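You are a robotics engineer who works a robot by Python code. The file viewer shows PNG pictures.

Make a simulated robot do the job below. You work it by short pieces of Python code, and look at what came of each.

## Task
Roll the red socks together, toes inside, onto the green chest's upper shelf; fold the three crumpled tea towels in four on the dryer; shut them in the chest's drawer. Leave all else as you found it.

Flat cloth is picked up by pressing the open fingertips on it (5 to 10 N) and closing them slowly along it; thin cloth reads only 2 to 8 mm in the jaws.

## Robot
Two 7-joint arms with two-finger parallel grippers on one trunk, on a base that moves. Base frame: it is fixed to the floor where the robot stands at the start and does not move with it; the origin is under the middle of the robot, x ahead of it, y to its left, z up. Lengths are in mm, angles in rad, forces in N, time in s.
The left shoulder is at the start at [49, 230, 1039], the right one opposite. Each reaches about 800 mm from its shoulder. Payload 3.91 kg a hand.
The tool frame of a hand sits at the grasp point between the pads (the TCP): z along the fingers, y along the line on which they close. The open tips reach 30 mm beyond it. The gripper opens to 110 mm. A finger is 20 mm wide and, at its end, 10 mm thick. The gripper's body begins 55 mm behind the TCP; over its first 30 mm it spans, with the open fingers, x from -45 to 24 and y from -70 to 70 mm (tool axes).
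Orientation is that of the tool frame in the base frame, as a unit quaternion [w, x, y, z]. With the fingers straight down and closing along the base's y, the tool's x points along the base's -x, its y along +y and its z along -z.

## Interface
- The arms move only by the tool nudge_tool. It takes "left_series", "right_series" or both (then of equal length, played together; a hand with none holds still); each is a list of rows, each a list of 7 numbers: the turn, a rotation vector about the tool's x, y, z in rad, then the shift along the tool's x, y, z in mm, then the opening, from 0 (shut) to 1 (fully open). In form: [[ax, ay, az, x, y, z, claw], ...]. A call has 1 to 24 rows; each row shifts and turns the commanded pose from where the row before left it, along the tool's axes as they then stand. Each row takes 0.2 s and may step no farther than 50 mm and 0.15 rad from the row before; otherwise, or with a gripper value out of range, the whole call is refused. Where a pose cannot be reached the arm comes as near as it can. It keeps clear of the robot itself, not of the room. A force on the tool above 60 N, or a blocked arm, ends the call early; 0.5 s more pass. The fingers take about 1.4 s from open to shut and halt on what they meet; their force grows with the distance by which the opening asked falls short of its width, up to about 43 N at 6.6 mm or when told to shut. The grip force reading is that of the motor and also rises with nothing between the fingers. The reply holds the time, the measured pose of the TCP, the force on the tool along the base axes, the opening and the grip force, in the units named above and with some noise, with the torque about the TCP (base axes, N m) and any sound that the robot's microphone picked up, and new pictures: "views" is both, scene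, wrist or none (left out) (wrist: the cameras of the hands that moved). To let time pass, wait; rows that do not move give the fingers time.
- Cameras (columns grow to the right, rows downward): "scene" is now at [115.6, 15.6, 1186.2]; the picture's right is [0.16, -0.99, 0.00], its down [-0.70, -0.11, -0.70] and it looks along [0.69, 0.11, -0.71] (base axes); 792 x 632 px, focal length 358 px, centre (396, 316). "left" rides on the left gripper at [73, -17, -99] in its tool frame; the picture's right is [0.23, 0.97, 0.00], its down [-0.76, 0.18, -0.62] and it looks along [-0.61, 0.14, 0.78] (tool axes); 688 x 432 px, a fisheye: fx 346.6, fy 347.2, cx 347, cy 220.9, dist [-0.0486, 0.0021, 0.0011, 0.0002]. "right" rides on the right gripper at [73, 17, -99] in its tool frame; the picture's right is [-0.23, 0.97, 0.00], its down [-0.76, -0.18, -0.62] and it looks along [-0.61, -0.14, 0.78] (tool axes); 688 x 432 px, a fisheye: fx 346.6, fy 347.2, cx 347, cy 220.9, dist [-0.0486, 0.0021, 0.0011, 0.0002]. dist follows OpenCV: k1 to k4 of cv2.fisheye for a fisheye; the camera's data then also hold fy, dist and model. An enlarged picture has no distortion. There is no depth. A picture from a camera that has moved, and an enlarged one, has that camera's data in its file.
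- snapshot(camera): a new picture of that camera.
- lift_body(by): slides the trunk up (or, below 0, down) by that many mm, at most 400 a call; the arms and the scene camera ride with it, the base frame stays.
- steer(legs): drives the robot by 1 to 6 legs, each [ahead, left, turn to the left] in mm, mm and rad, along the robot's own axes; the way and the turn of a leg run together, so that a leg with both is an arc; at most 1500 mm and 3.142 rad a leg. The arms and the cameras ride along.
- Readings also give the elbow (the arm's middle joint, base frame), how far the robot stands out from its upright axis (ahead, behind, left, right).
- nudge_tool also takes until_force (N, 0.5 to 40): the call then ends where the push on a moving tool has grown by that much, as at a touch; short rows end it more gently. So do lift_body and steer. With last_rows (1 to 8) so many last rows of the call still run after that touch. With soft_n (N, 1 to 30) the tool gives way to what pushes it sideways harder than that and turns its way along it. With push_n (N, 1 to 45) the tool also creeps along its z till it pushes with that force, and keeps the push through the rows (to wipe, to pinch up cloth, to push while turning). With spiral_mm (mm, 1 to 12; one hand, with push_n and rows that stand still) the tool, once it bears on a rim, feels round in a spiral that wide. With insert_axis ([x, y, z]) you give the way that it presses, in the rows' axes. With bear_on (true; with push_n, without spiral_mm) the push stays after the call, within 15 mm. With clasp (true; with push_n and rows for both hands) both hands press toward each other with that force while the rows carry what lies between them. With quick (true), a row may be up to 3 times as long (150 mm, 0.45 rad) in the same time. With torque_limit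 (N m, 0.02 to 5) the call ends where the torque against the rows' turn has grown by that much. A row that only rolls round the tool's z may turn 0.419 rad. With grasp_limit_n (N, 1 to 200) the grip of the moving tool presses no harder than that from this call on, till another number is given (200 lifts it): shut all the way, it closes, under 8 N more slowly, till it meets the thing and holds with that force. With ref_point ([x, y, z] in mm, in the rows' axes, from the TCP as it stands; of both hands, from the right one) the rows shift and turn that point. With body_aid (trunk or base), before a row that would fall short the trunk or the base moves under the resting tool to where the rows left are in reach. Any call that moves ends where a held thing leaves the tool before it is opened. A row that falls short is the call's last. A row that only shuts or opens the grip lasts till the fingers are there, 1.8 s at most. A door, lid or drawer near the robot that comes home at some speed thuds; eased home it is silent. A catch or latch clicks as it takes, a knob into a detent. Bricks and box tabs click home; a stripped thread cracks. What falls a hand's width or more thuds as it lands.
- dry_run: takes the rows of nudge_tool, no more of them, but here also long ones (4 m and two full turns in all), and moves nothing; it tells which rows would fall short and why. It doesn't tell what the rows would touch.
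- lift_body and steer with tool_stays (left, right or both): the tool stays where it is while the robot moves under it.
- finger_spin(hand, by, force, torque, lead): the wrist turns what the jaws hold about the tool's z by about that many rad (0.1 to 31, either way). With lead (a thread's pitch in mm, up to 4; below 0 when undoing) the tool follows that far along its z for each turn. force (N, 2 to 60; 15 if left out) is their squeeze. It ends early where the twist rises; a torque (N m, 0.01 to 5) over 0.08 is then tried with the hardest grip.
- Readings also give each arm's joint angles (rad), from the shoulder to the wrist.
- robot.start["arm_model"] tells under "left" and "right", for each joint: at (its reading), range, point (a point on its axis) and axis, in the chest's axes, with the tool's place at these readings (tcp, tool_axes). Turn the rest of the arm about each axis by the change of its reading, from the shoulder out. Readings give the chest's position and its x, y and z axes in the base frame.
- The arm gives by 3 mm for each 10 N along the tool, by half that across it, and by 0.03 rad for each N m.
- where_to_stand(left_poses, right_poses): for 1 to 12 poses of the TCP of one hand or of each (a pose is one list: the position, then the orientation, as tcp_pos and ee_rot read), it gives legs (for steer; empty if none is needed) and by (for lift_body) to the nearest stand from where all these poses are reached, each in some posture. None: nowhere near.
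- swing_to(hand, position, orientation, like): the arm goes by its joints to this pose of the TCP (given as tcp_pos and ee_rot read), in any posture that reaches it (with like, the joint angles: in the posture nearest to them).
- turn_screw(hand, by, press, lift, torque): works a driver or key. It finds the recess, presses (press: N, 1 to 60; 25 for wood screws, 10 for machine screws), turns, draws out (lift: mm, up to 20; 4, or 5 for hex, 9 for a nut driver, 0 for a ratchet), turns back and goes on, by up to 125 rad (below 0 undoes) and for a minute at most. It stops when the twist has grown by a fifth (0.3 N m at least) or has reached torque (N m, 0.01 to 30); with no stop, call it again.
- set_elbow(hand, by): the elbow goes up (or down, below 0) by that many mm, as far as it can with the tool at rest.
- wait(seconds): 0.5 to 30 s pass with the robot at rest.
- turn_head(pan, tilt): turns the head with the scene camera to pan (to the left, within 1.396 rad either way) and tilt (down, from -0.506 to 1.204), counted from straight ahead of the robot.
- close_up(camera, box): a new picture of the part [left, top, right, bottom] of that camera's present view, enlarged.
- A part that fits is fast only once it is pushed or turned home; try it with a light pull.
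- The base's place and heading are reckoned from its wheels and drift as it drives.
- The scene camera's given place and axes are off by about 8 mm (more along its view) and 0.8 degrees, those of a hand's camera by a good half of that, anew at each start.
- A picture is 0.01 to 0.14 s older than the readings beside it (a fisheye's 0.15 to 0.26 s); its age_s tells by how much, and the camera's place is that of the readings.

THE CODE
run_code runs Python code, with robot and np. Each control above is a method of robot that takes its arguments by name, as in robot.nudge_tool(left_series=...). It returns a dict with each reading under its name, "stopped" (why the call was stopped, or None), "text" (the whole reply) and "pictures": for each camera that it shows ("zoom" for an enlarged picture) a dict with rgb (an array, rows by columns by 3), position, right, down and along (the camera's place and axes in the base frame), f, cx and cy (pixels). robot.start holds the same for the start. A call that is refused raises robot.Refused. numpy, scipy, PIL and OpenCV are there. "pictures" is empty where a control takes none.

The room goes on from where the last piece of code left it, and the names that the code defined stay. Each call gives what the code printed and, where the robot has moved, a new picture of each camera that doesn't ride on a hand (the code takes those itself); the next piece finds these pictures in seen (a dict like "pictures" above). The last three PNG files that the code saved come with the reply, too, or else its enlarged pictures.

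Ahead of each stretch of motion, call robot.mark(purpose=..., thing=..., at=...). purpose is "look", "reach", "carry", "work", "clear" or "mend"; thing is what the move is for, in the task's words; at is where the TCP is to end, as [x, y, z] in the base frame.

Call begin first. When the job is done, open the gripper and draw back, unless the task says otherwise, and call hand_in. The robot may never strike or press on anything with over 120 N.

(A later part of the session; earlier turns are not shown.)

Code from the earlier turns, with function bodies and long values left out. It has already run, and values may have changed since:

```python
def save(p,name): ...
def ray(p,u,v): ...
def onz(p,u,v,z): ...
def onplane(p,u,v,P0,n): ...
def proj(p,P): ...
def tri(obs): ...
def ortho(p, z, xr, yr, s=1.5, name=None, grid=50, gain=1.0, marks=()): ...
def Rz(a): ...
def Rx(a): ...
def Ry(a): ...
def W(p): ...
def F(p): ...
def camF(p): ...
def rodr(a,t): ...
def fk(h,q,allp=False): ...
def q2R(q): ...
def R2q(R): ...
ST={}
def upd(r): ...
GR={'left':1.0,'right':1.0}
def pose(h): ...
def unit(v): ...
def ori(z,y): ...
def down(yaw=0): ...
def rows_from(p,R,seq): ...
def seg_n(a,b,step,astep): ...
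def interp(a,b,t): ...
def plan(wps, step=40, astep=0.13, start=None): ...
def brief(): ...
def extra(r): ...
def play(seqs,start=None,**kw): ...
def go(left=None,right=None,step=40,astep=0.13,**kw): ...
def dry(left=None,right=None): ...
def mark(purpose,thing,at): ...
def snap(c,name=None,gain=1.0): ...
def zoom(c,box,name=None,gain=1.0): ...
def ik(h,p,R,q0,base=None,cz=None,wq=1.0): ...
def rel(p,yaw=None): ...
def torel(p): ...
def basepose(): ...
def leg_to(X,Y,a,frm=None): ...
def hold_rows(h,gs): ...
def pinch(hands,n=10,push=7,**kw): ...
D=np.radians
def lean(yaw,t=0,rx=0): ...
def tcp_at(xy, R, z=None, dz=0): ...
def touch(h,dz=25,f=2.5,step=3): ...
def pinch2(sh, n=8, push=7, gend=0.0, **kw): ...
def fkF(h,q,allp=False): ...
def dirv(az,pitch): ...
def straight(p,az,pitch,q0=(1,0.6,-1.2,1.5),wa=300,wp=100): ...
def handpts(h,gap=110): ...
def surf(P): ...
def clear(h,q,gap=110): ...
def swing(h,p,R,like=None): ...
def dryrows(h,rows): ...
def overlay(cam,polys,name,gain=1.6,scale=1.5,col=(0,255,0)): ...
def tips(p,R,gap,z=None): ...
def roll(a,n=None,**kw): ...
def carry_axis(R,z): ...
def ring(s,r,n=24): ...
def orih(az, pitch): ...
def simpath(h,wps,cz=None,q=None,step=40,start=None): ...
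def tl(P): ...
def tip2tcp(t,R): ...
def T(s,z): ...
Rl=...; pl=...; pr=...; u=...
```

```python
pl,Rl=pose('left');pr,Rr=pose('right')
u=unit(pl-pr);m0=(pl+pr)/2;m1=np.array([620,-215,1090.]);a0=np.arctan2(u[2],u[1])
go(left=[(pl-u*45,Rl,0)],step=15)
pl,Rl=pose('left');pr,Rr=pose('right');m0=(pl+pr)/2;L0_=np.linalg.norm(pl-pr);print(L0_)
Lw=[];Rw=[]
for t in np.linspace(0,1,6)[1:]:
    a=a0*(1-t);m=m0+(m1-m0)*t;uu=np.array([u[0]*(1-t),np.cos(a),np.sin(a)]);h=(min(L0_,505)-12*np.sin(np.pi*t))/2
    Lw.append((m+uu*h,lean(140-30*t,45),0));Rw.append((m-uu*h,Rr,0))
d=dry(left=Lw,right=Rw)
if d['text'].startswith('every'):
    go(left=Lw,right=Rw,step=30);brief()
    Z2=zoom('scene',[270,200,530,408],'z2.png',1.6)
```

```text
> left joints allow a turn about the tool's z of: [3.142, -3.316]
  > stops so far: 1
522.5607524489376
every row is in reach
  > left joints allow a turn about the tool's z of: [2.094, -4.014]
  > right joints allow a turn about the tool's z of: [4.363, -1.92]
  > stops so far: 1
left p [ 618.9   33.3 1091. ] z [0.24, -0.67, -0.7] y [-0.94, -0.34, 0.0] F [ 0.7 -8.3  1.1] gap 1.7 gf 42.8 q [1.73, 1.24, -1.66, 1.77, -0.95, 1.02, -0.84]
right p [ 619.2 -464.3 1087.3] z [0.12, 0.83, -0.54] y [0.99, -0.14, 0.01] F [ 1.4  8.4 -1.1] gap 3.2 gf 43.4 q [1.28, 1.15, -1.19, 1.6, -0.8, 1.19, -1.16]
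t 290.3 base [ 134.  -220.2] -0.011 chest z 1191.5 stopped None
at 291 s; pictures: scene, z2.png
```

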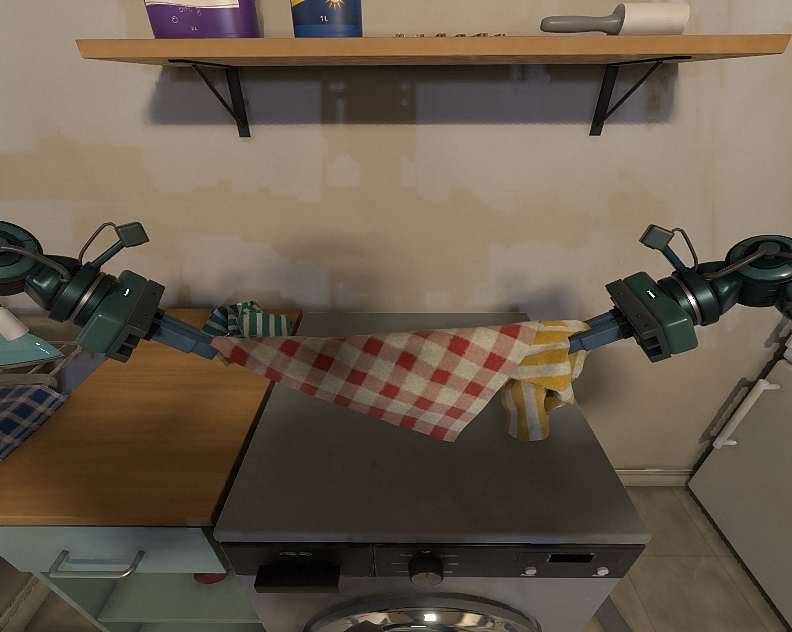

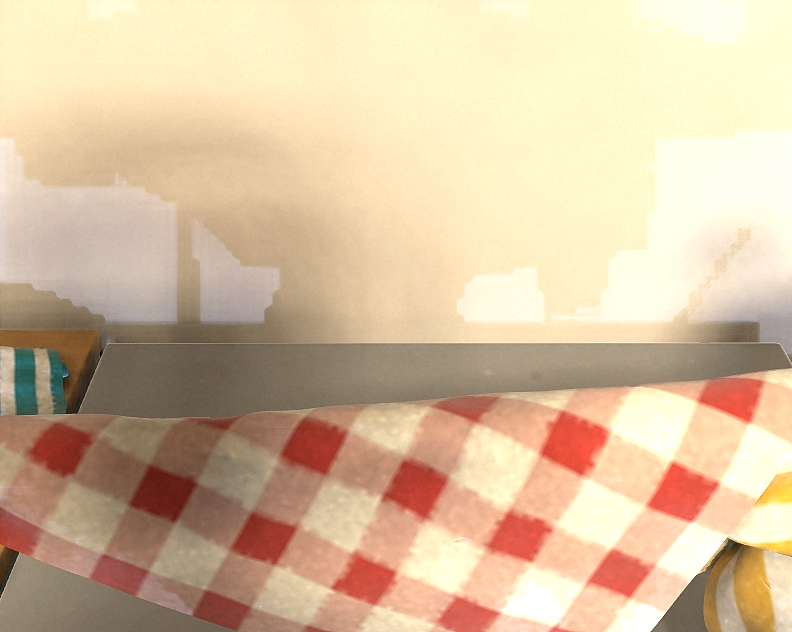

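```python
Zr=zoom('right',[150,0,550,200],'right.png',1.5)
Zl=zoom('left',[150,0,550,200],'left.png',1.5)
Z2=zoom('scene',[400,290,620,466],'z2.png',1.6)
```

```text
at 292 s; pictures: right.png, left.png, z2.png
```

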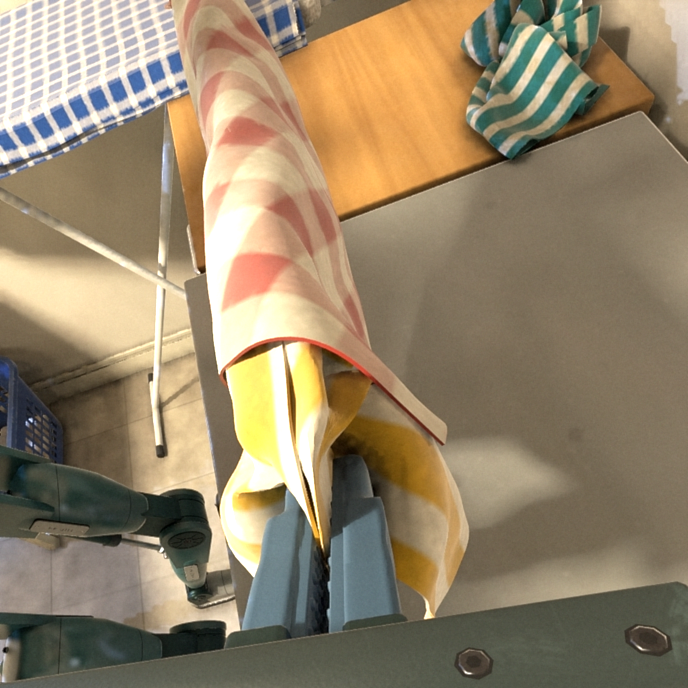

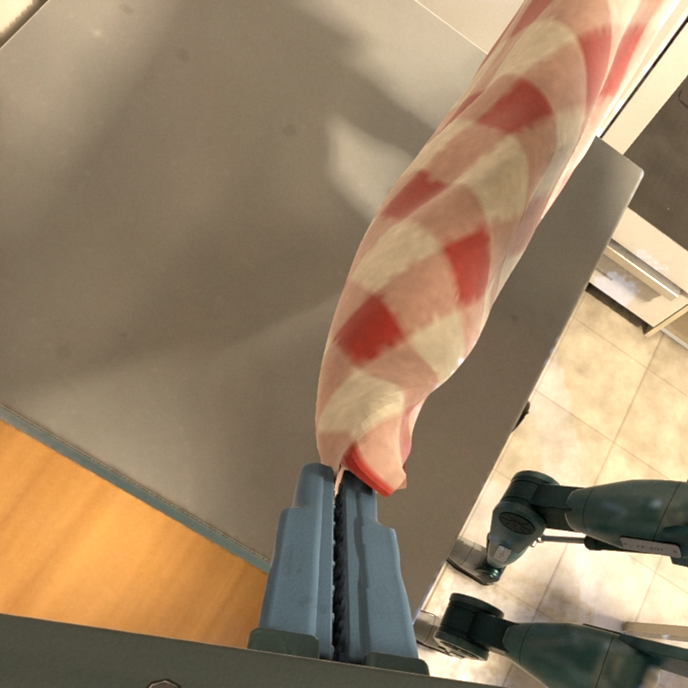

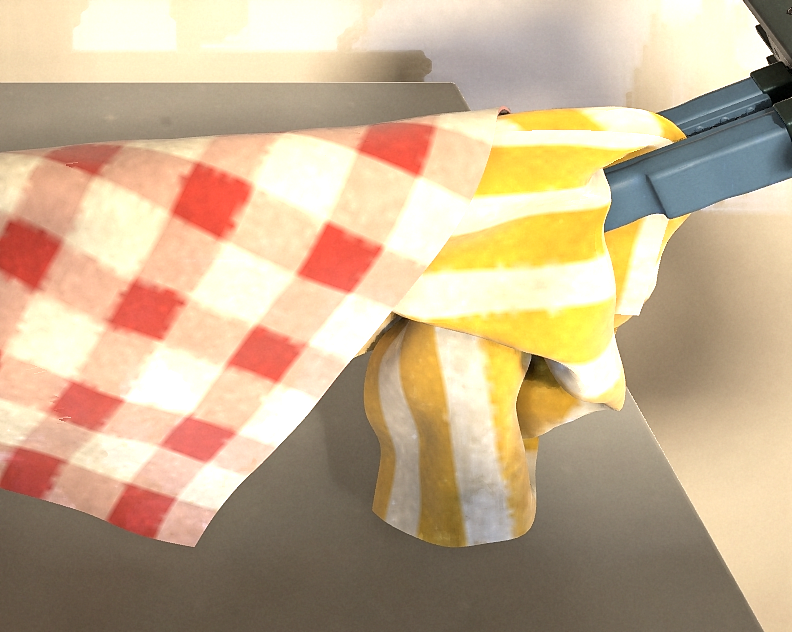

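```python
pl,Rl=pose('left');pr,Rr=pose('right');m0=(pl+pr)/2;m1=np.array([610,-200,1175.])
Lw=[];Rw=[]
for t in np.linspace(0,1,6)[1:]:
    a=-D(65)*t;m=m0+(m1-m0)*t;uu=np.array([0,np.cos(a),np.sin(a)]);h=(480-10*t)/2
    Lw.append((m+uu*h,lean(110,45+25*t),0));Rw.append((m-uu*h,Rr,0))
print(Lw[-1][0],Rw[-1][0])
d=dry(left=Lw,right=Rw)
if d['text'].startswith('every'):
    mark('mend','snag between the red and yellow towels',Rw[-1][0])
    go(left=Lw,right=Rw,step=28);brief()
    Z2=zoom('scene',[290,170,520,380],'z2.png',1.6)
```

```text
[ 610.  -100.7  962. ] [ 610.  -299.3 1388. ]
every row is in reach
  > left joints allow a turn about the tool's z of: [1.92, -5.585]
  > right joints allow a turn about the tool's z of: [4.189, -2.618]
  > stops so far: 1
left p [611.7 -97.7 965.9] z [0.33, -0.89, -0.33] y [-0.94, -0.34, -0.0] F [ 0.7 -2.3 10.6] gap 1.7 gf 43.0 q [1.11, 1.04, -1.52, 1.83, -0.54, 0.37, -1.47]
right p [ 611.5 -301.9 1382.7] z [0.12, 0.82, -0.56] y [0.99, -0.14, 0.01] F [  1.8   3.  -11. ] gap 3.2 gf 42.8 q [1.95, 0.62, -1.15, 1.31, -0.88, 1.4, -0.47]
t 295.0 base [ 134.  -220.2] -0.011 chest z 1191.3 stopped None
at 295 s; pictures: scene, z2.png
```

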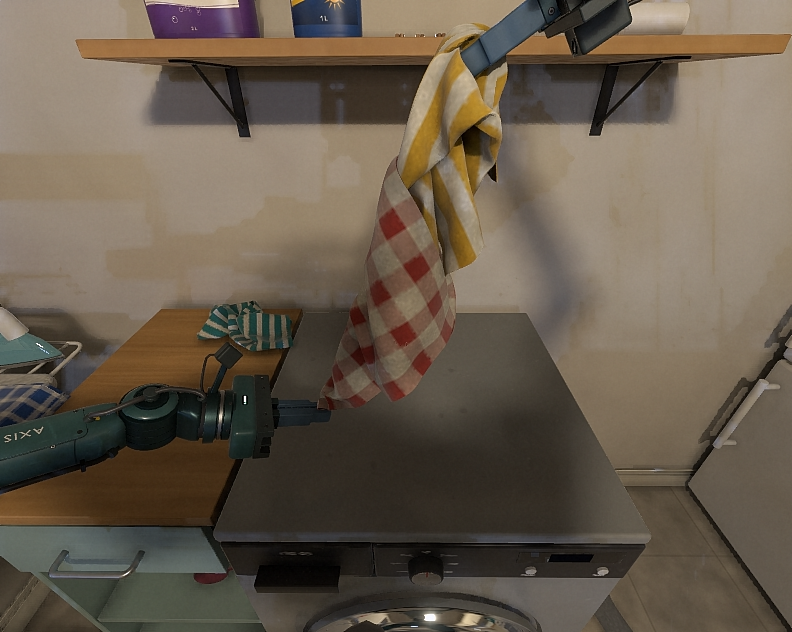

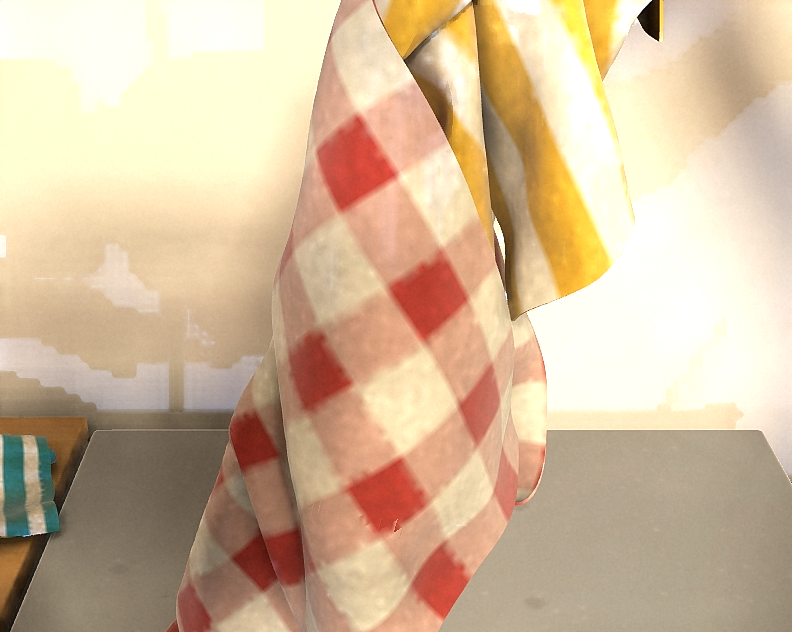

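```python
pl,Rl=pose('left')
go(left=[(pl+[0,-5,20],Rl,0),(pl+[0,-5,25],Rl,0.2),(pl+[0,10,25],Rl,0.4),(pl+[-25,90,60],Rl,0.6)],step=25);brief()
Z2=zoom('scene',[330,20,600,460],'z2.png',1.6)
```

```text
> left joints allow a turn about the tool's z of: [1.745, -4.887]
  > stops so far: 1
left p [ 586.4   -7.8 1021.6] z [0.32, -0.88, -0.35] y [-0.94, -0.35, -0.0] F [ 1.2  0.5 -0.3] gap 66.4 gf 0.1 q [1.22, 1.34, -1.5, 1.91, -0.47, 0.6, -1.46]
right p [ 611.9 -303.2 1388.4] z [0.12, 0.83, -0.54] y [0.99, -0.14, 0.01] F [ 1.5 -0.  -0.4] gap 3.2 gf 43.2 q [1.95, 0.62, -1.14, 1.31, -0.87, 1.39, -0.48]
t 298.8 base [ 134.  -220.2] -0.011 chest z 1191.1 stopped None
at 299 s; pictures: scene, z2.png
```

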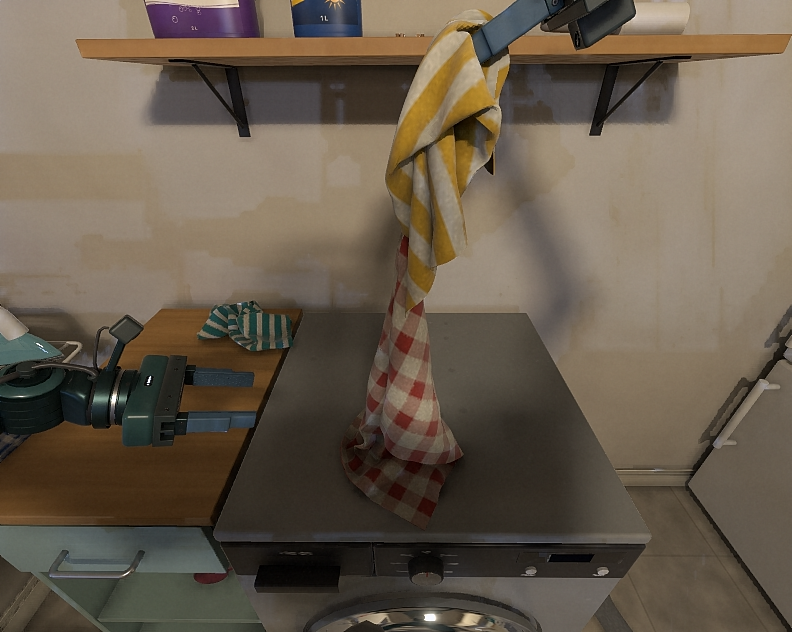

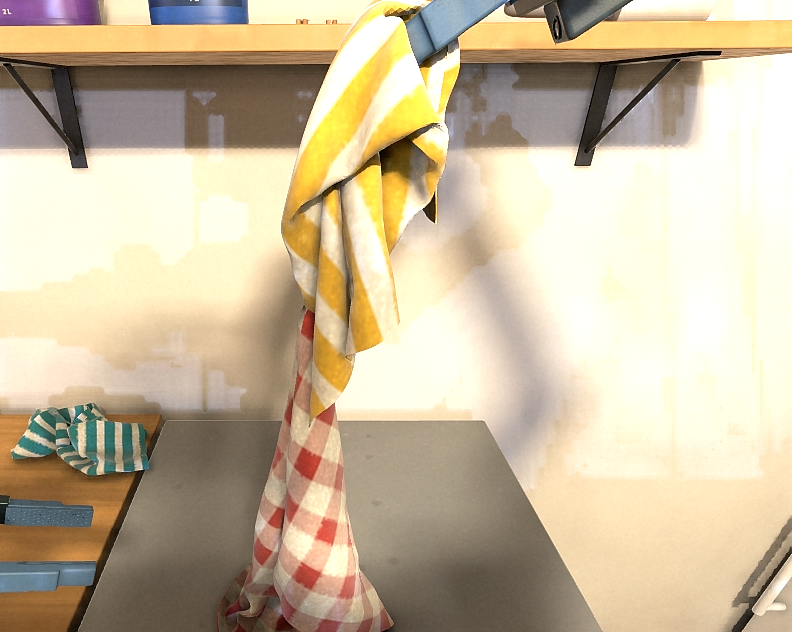

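```python
Z=zoom('scene',[370,200,445,275],'z.png',2.0)
Zl=zoom('left',[100,0,600,120],'left.png',1.5)
Zr=zoom('right',[150,100,550,400],'right.png',1.5)
```

```text
at 300 s; pictures: z.png, left.png, right.png
```

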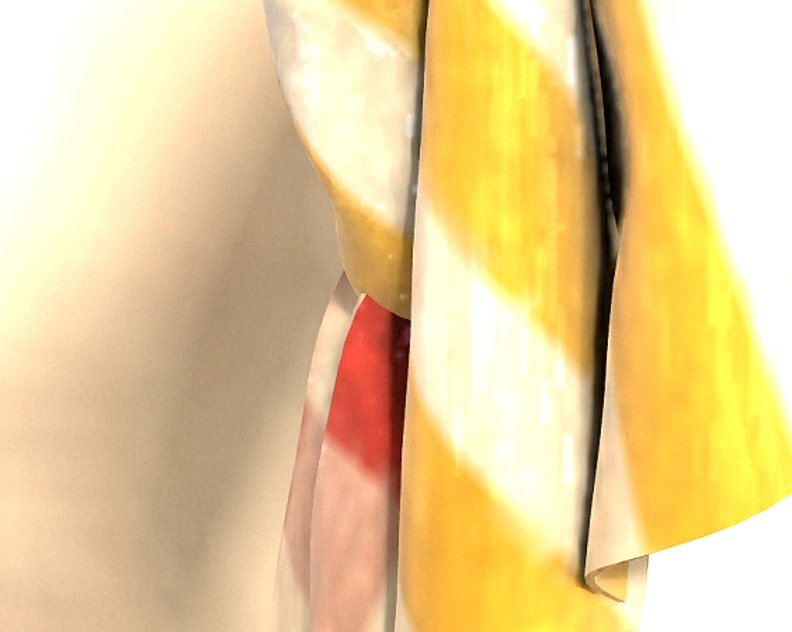

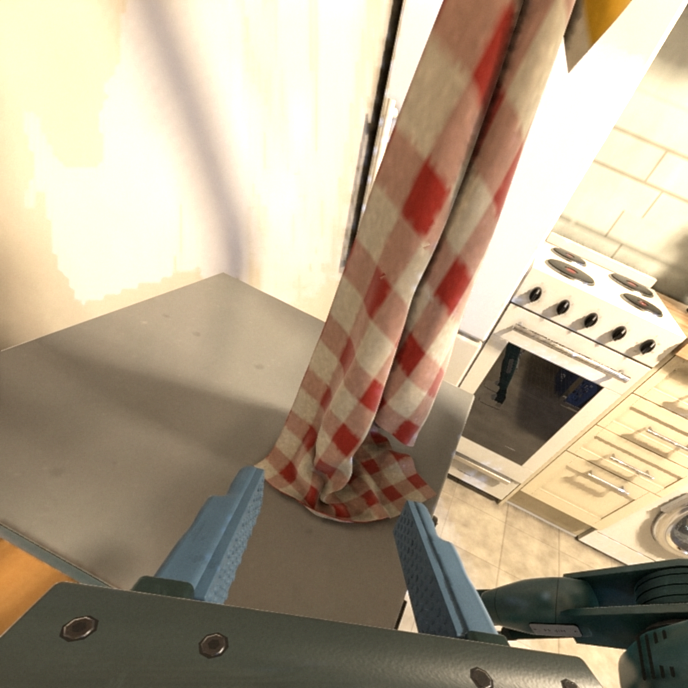

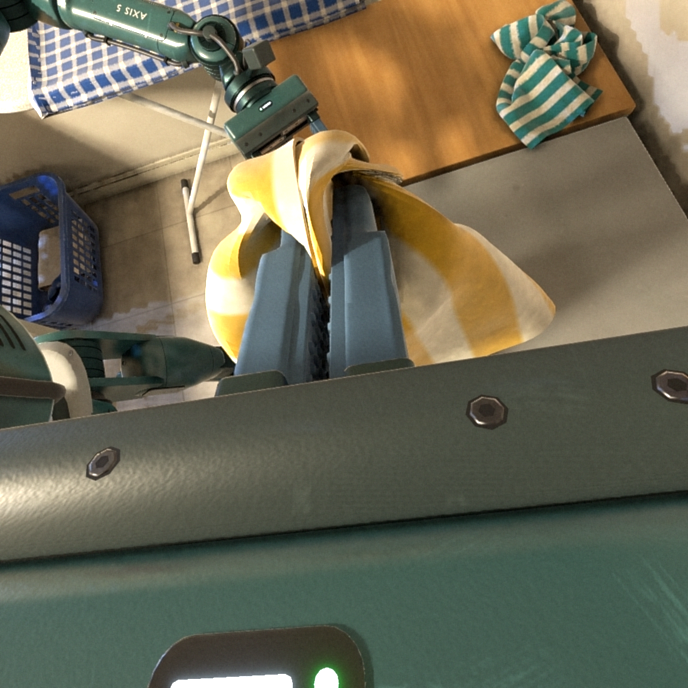

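```python
print(brief())
snap('scene','s.png')
snap('left','l.png')
snap('right','r.png')
```

```text
left p [ 586.4   -7.8 1021.6] z [0.32, -0.88, -0.35] y [-0.94, -0.35, -0.0] F [ 1.2  0.5 -0.3] gap 66.4 gf 0.1 q [1.22, 1.34, -1.5, 1.91, -0.47, 0.6, -1.46]
right p [ 611.9 -303.2 1388.4] z [0.12, 0.83, -0.54] y [0.99, -0.14, 0.01] F [ 1.5 -0.  -0.4] gap 3.2 gf 43.2 q [1.95, 0.62, -1.14, 1.31, -0.87, 1.39, -0.48]
t 298.8 base [ 134.  -220.2] -0.011 chest z 1191.1 stopped None
None
at 300 s; pictures: s.png, l.png, r.png
```

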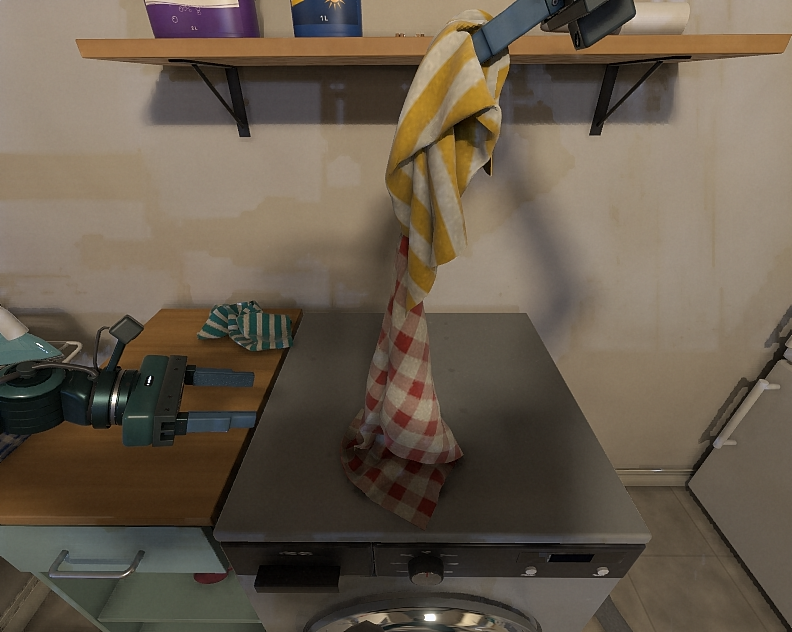

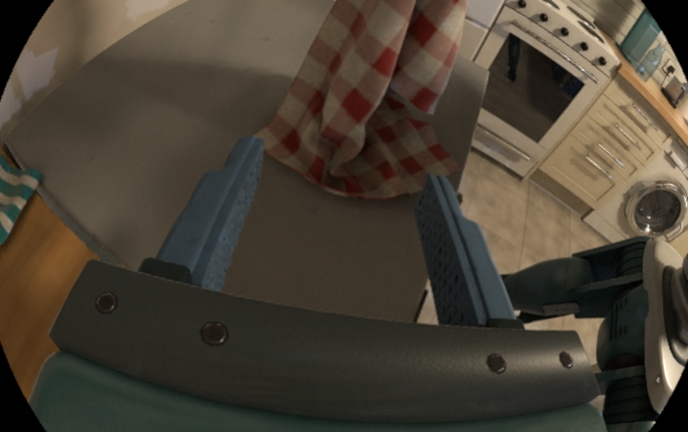

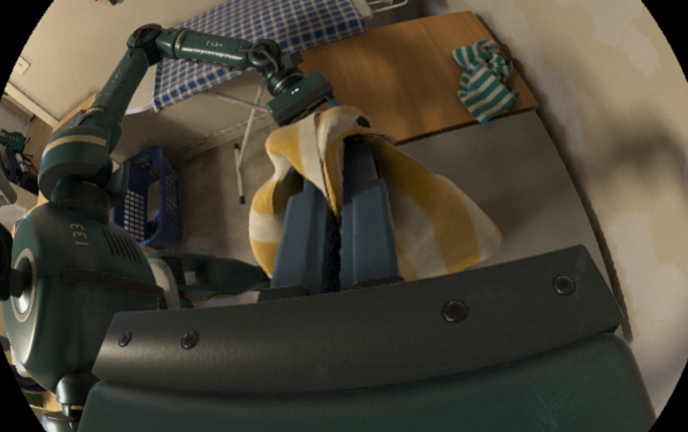

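```python
z=zoom('scene',[350,170,480,300],'z1.png',1.6)
z=zoom('scene',[330,0,560,330],'z2.png',1.3)
```

```text
at 300 s; pictures: z1.png, z2.png
```

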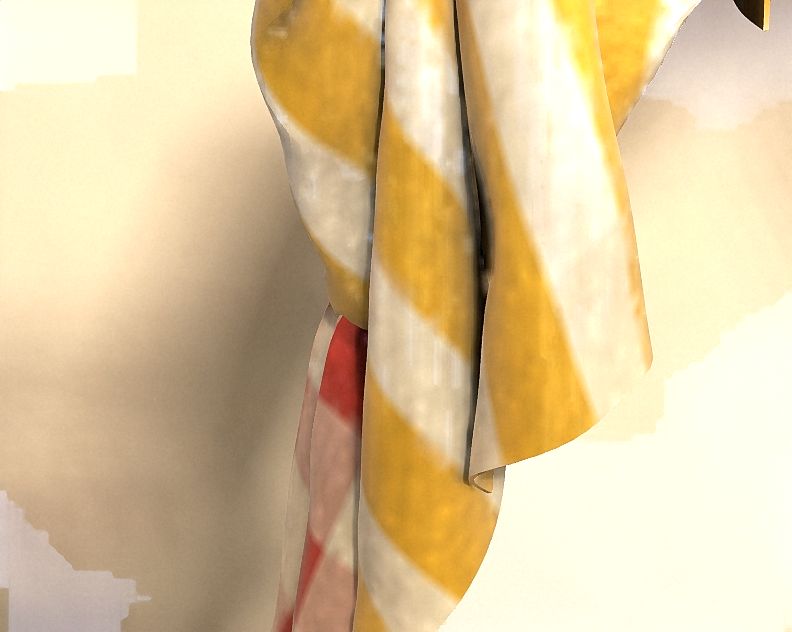

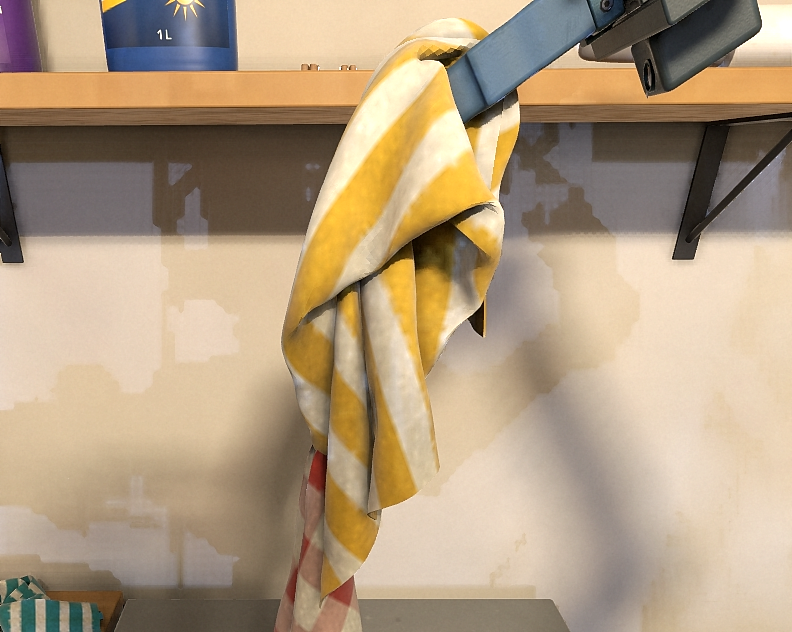

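```python
R=orih(-75,0)
p=np.array([600,-110,1160.])
dry(left=[(p,R)])
for o in simpath('left',[(p,R,0.6)]): print(o[0].round(),o[1].round(2),round(o[2],1),o[4].round(),o[5].round())
```

```text
every row is in reach
[ 589.  -28. 1049.] [ 1.2  1.3 -1.5  1.9 -0.4  0.6 -1.5] 0.0 [ 280.  302. 1161.] [ 529.  144. 1103.]
[ 592.  -49. 1077.] [ 1.2  1.3 -1.4  1.9 -0.3  0.6 -1.5] 0.0 [ 290.  299. 1159.] [ 534.  128. 1117.]
[ 595.  -69. 1105.] [ 1.2  1.2 -1.4  2.  -0.3  0.6 -1.5] 0.0 [ 302.  294. 1157.] [ 539.  111. 1132.]
[ 597.  -90. 1132.] [ 1.2  1.2 -1.3  2.  -0.2  0.5 -1.5] 0.0 [ 316.  287. 1154.] [ 545.   93. 1146.]
[ 600. -110. 1160.] [ 1.2  1.1 -1.3  2.  -0.2  0.5 -1.5] 0.0 [ 332.  279. 1151.] [ 551.   74. 1160.]
at 300 s; pictures: scene
```

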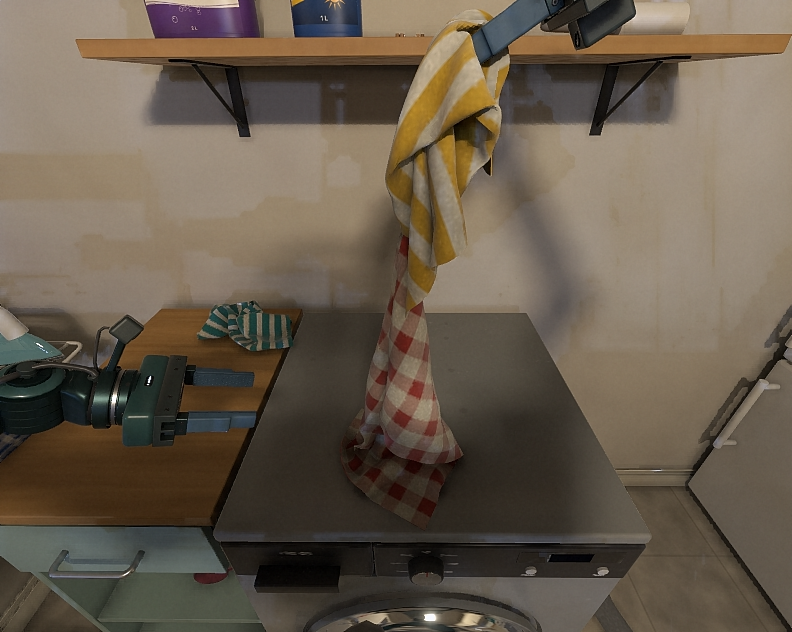

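```python
R=orih(-90,0)
p=np.array([625,-115,1170.])
r=dry(left=[(p,R)])
if r['text'].startswith('every'):
    mark('mend','red tea towel snagged on the yellow one',[620,-230,1160])
    go(left=[(p,R,0.5)])
brief()
cl=snap('left','l.png',1.3);cs=snap('scene','s.png')
```

```text
every row is in reach
  > left joints allow a turn about the tool's z of: [2.094, -5.061]
  > stops so far: 1
left p [ 625.2 -115.2 1169.8] z [-0.0, -1.0, 0.0] y [-1.0, 0.0, 0.0] F [ 1.9  1.1 -0.9] gap 55.4 gf 0.1 q [1.33, 0.94, -1.31, 1.64, -0.19, 0.89, -1.48]
right p [ 611.9 -303.3 1388.5] z [0.12, 0.83, -0.54] y [0.99, -0.14, 0.01] F [ 1.4 -0.2 -0.3] gap 3.2 gf 43.4 q [1.95, 0.62, -1.14, 1.31, -0.87, 1.39, -0.48]
t 302.2 base [ 133.9 -220.2] -0.011 chest z 1191.2 stopped None
at 303 s; pictures: scene, l.png, s.png
```

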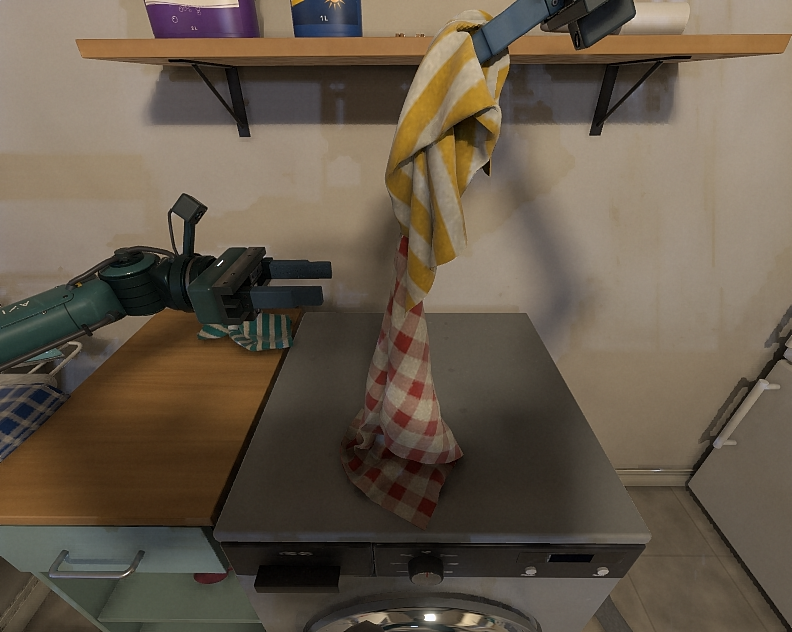

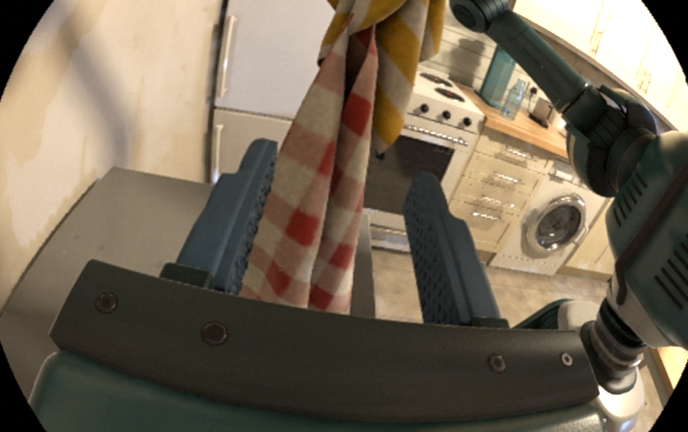

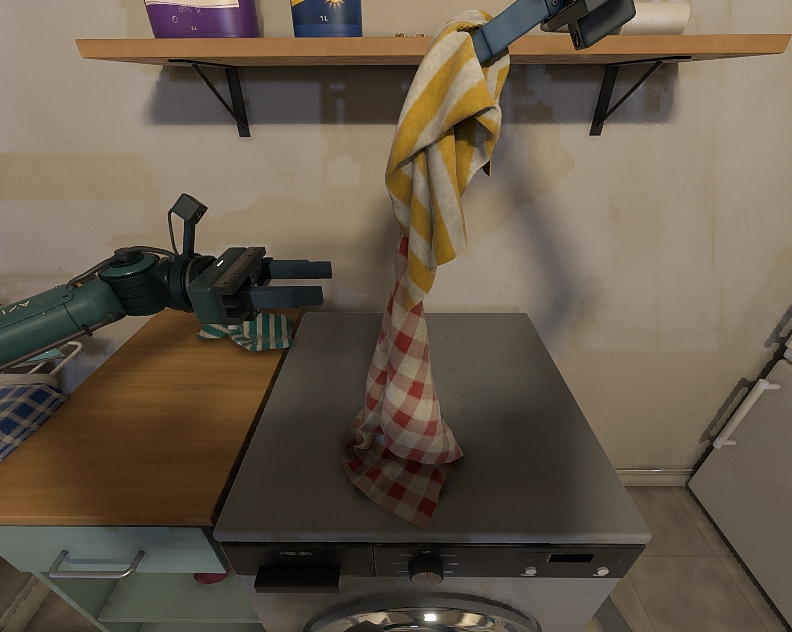

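```python
z1=zoom('left',[290,0,430,90],'z1.png',1.5)
z2=zoom('left',[200,0,520,60],'z2.png',1.3)
print(tri([(cl,360,30),(cs,403,236)]))
```

```text
(array([ 628.4, -229.3, 1220.4]), [0.6247703857642253, 0.6247703857644372])
at 303 s; pictures: z1.png, z2.png
```

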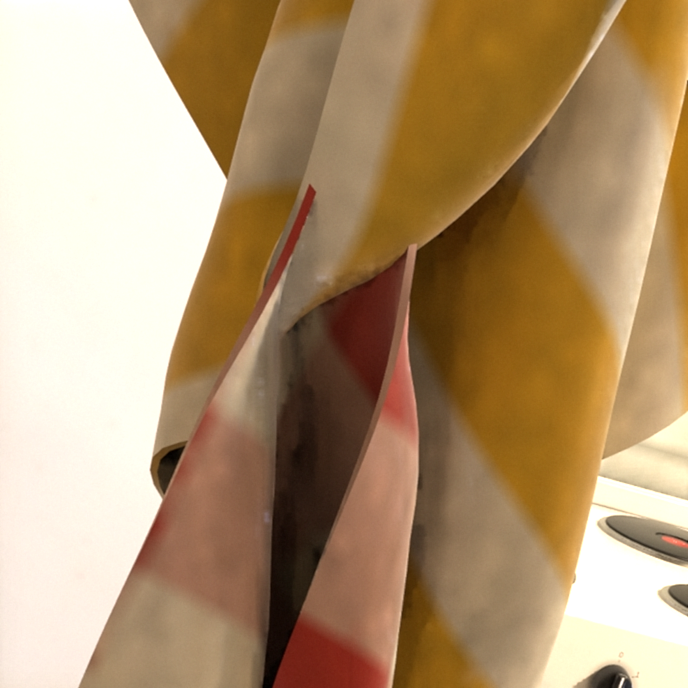

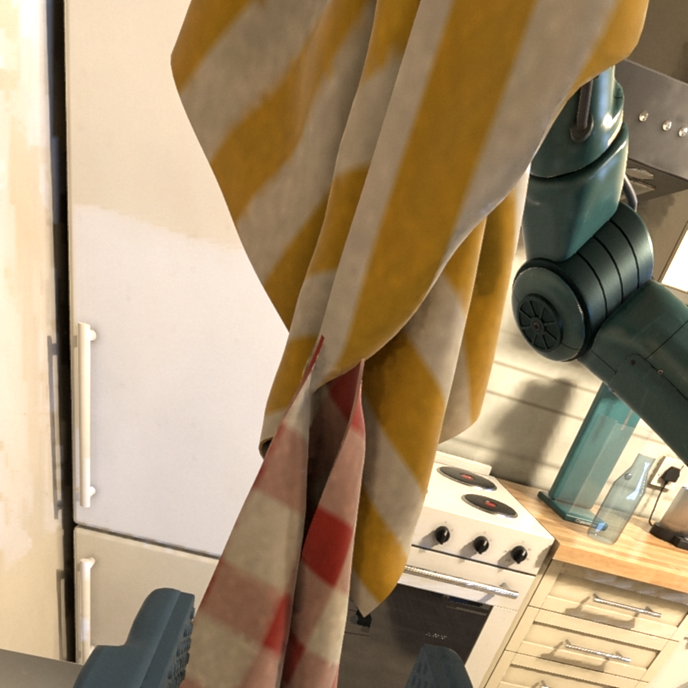

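```python
print('ycorner',tri([(cl,381,155),(cs,408,310)]))
for uv in [(305,100),(376,100),(285,140),(372,140),(322,70),(378,70)]:
    print(uv,onplane(cl,*uv,np.array([0,-222,0.]),np.array([0,1,0.])) if True else 0)
for uv in [(396,255),(392,280),(385,310),(424,310)]:
    print(uv,onplane(cs,*uv,np.array([635,0,0.]),np.array([1,0,0.])))
```

```text
ycorner (array([ 594.7, -232.6, 1142.3]), [4.27776217719684, 4.277762177196784])
(305, 100) [ 651.5 -222.  1170.4]
(376, 100) [ 608.5 -222.  1180.3]
(285, 140) [ 659.6 -222.  1140. ]
(372, 140) [ 603.6 -222.  1152.6]
(322, 70) [ 645.2 -222.  1191.9]
(378, 70) [ 612.5 -222.  1199.7]
(396, 255) [ 635.  -221.7 1195. ]
(392, 280) [ 635.  -217.  1163.3]
(385, 310) [ 635.  -208.1 1121.7]
(424, 310) [ 635.  -256.5 1121.3]
at 303 s; pictures: none, as the robot has not moved
```

```python
R=orih(-90,0)
mark('mend','red tea towel snagged on the yellow one',[630,-222,1188])
go(left=[([630,-180,1186],R,0.5),([630,-222,1188],R,0.48)])
r=upd(robot.nudge_tool(left_series=hold_rows('left',[0.3,0.15,0,0,0,0])));GR['left']=0
brief()
F0={h:np.array(F(ST[h+'_ft_force'])) for h in('left','right')}
d=unit(pose('left')[0]-np.array([616,-278,1372.]));print(d)
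p=pose('left')[0]
r=go(left=[(p+d*70,R,0)],step=8,until_force=20)
brief()
cl=snap('left','l.png',1.3);z=zoom('scene',[300,0,580,380],'z.png',1.2)
```

```text
> left joints allow a turn about the tool's z of: [2.094, -5.236]
  > stops so far: 1
left p [ 630.2 -221.2 1188. ] z [-0.0, -1.0, -0.01] y [-1.0, 0.0, 0.0] F [ 1.8  1.2 -0.3] gap 3.2 gf 43.2 q [1.43, 0.7, -1.38, 1.62, -0.25, 0.66, -1.39]
right p [ 611.8 -302.7 1388.8] z [0.12, 0.83, -0.54] y [0.99, -0.14, 0.01] F [ 1.5 -0.4 -0.7] gap 3.2 gf 43.3 q [1.95, 0.62, -1.14, 1.31, -0.87, 1.39, -0.47]
t 311.0 base [ 133.9 -220.2] -0.011 chest z 1189.9 stopped None
[ 0.1  0.3 -1. ]
  > left joints allow a turn about the tool's z of: [2.094, -5.411]
  > stops so far: 1
  > stopped in row 9 (left hand): the force on the tool changed by as much as was asked; the commanded pose now lies on the row's line, as far along as the tool got
STOPPED stopped in row 9 (left hand): the force on the tool changed by as much as was asked; the commanded pose now lies on the row's line, as far along as the tool got
left p [ 633.9 -207.  1143. ] z [-0.0, -1.0, 0.01] y [-1.0, 0.0, -0.01] F [ 1.4 -0.1  7.1] gap 3.2 gf 42.8 q [1.3, 0.71, -1.34, 1.6, -0.26, 0.71, -1.5]
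right p [ 612.9 -299.2 1379.5] z [0.12, 0.81, -0.57] y [0.99, -0.14, 0.01] F [ 1.8  1.2 -7.8] gap 3.2 gf 43.0 q [1.96, 0.61, -1.16, 1.31, -0.89, 1.4, -0.47]
t 314.5 base [ 133.9 -220.2] -0.011 chest z 1189.9 stopped stopped in row 9 (left hand): the force on the tool changed by as much as was asked; the commanded pose now lies on the row's line, as far along as the tool got
at 315 s; pictures: scene, l.png, z.png
```

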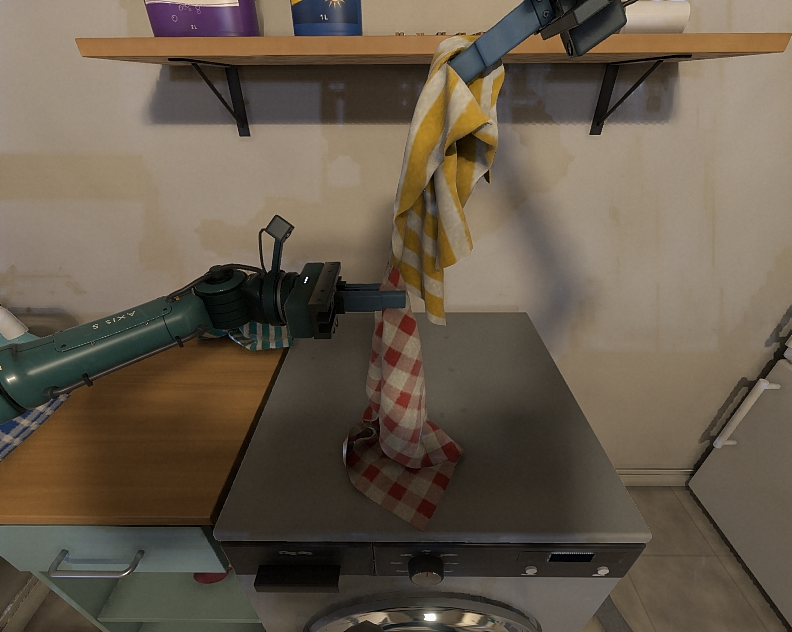

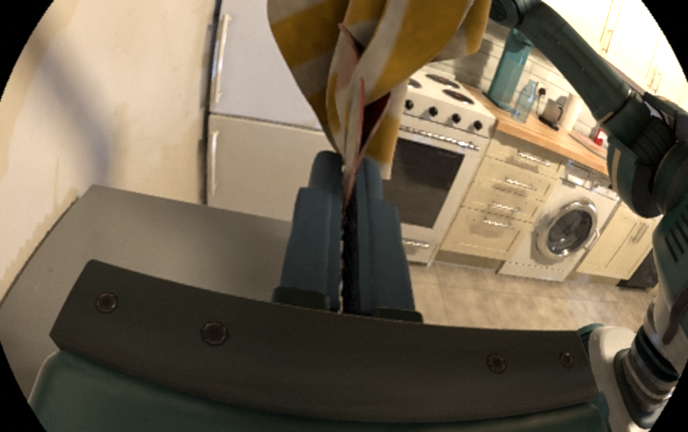

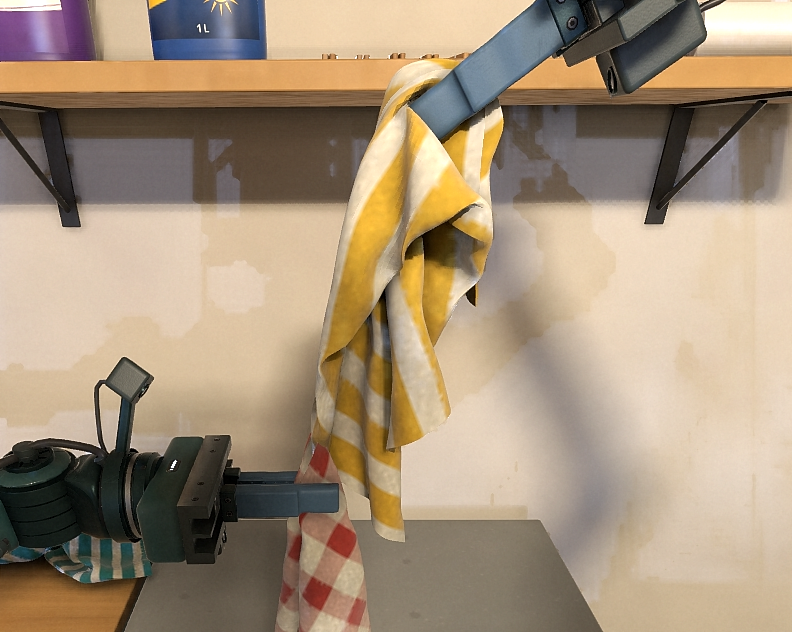

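```python
z=zoom('left',[280,0,440,160],'z0.png',1.6)
def ten(): return [float(np.linalg.norm(np.array(F(ST[h+'_ft_force']))-F0[h])) for h in('left','right')]
def step_l(dv,still=2):
    p,R=pose('left');v=R.T@np.asarray(dv,float)
    r=upd(robot.nudge_tool(left_series=[[0,0,0,*[float(x) for x in v],0]]+hold_rows('left',[0]*still)))
    print(pose('left')[0],pose('right')[0],np.round(ten(),1),ST['left_finger_gap'],ST['right_finger_gap'],r['stopped'],[l for l in r['text'].split('\n') if 'sound' in l or 'heard' in l]);return r
for k,s in enumerate([18,10,8,7]):
    r=step_l(d*s)
    if r['stopped'] or ten()[0]>38 or (k>0 and ten()[0]<5): break
z=zoom('left',[280,0,440,160],'z1.png',1.6)
```

```text
[ 634.3 -203.2 1131.5] [ 613.7 -297.8 1374. ] [17.8 17.1] 3.2 3.2 None []
[ 635.2 -200.5 1124.4] [ 614.2 -297.1 1370.9] [23.2 22.9] 3.2 3.2 None []
[ 635.1 -198.6 1118.6] [ 614.5 -296.3 1369. ] [26.8 26.3] 3.2 3.2 None []
[ 636.  -197.3 1113.9] [ 615.  -296.1 1367.2] [29.9 29.6] 3.2 3.2 None []
at 319 s; pictures: scene, z0.png, z1.png
```

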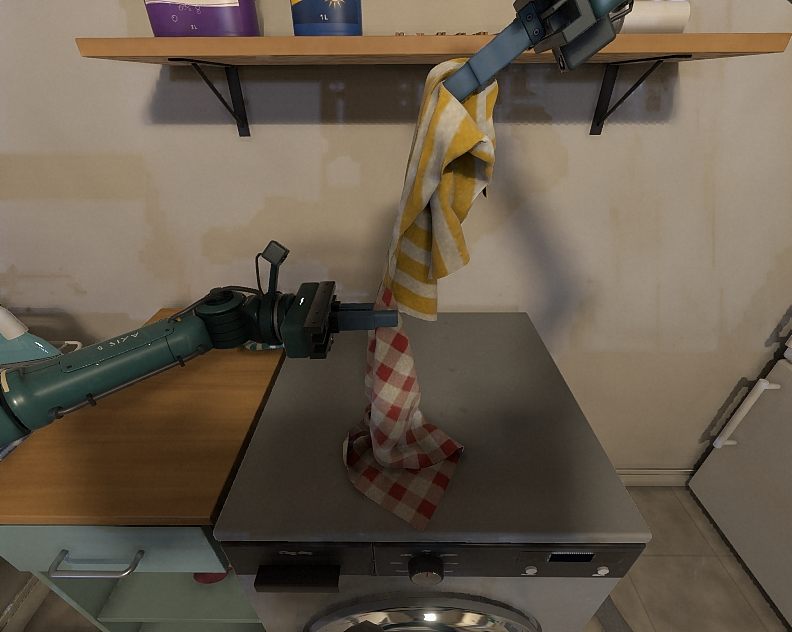

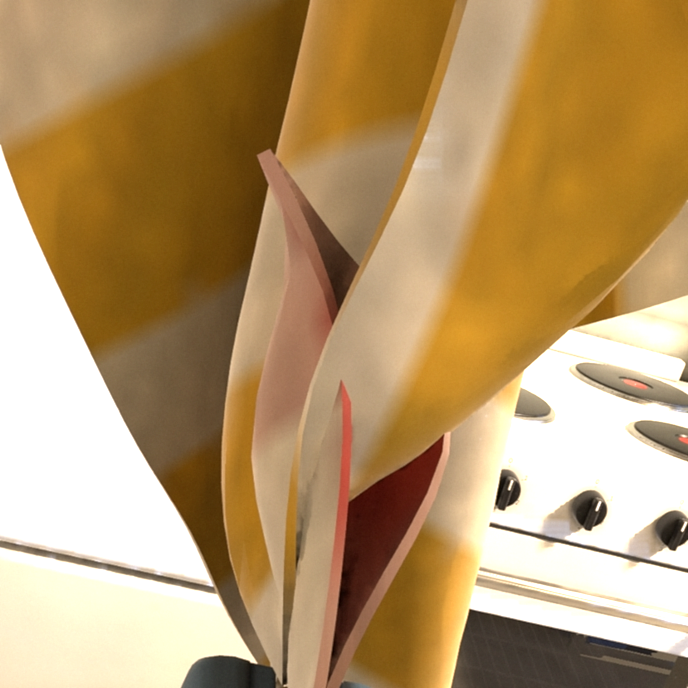

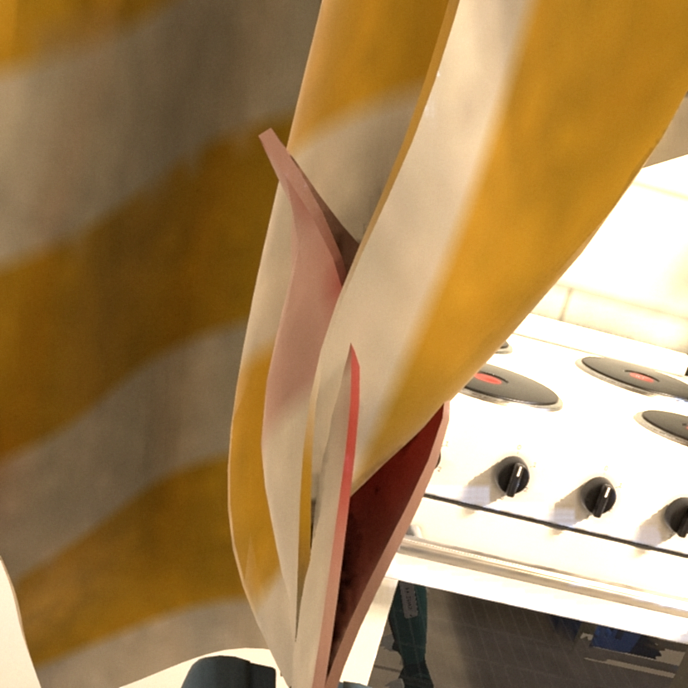

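```python
z=zoom('left',[300,100,400,210],'z0.png',1.6)
z=zoom('scene',[340,230,460,340],'z1.png',1.5)
print(ten())
```

```text
[29.857159945312947, 29.642705679475345]
at 320 s; pictures: z0.png, z1.png
```

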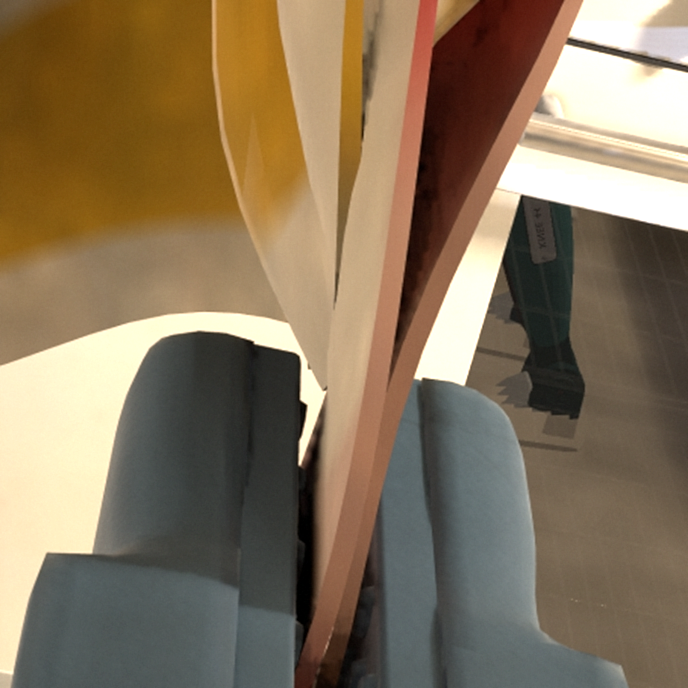

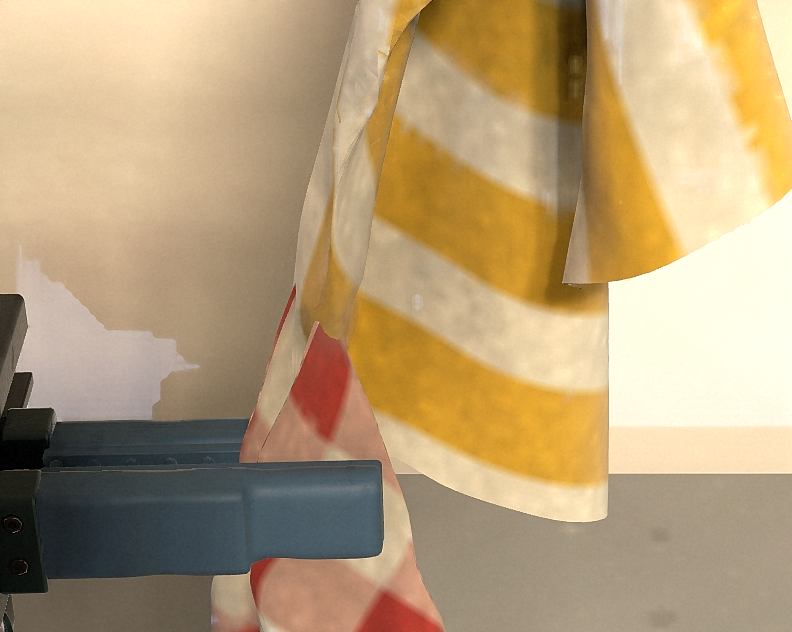

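```python
def wig(vs,still=1):
    p,R=pose('left')
    rows=[[0,0,0,*[float(x) for x in R.T@np.asarray(v,float)],0] for v in vs]+hold_rows('left',[0]*still)
    r=upd(robot.nudge_tool(left_series=rows))
    print(pose('left')[0],pose('right')[0],np.round(ten(),1),ST['left_finger_gap'],ST['right_finger_gap'],r['stopped']);return r
for k,s in enumerate([10,10,10,8]):
    r=step_l(d*s,1)
    if r['stopped'] or ten()[0]>44 or ten()[0]<10: break
z=zoom('left',[280,0,440,160],'z1.png',1.6)
```

```text
[ 636.2 -195.3 1106.9] [ 615.4 -295.4 1364.6] [34.5 34.3] 3.2 3.2 None []
[ 636.6 -192.3 1100.7] [ 615.9 -294.3 1361.7] [39.8 40.2] 3.2 3.5 None []
[ 637.2 -189.8 1093.8] [ 616.2 -293.5 1358.6] [45.  45.3] 3.2 3.5 None []
at 322 s; pictures: scene, z1.png
```

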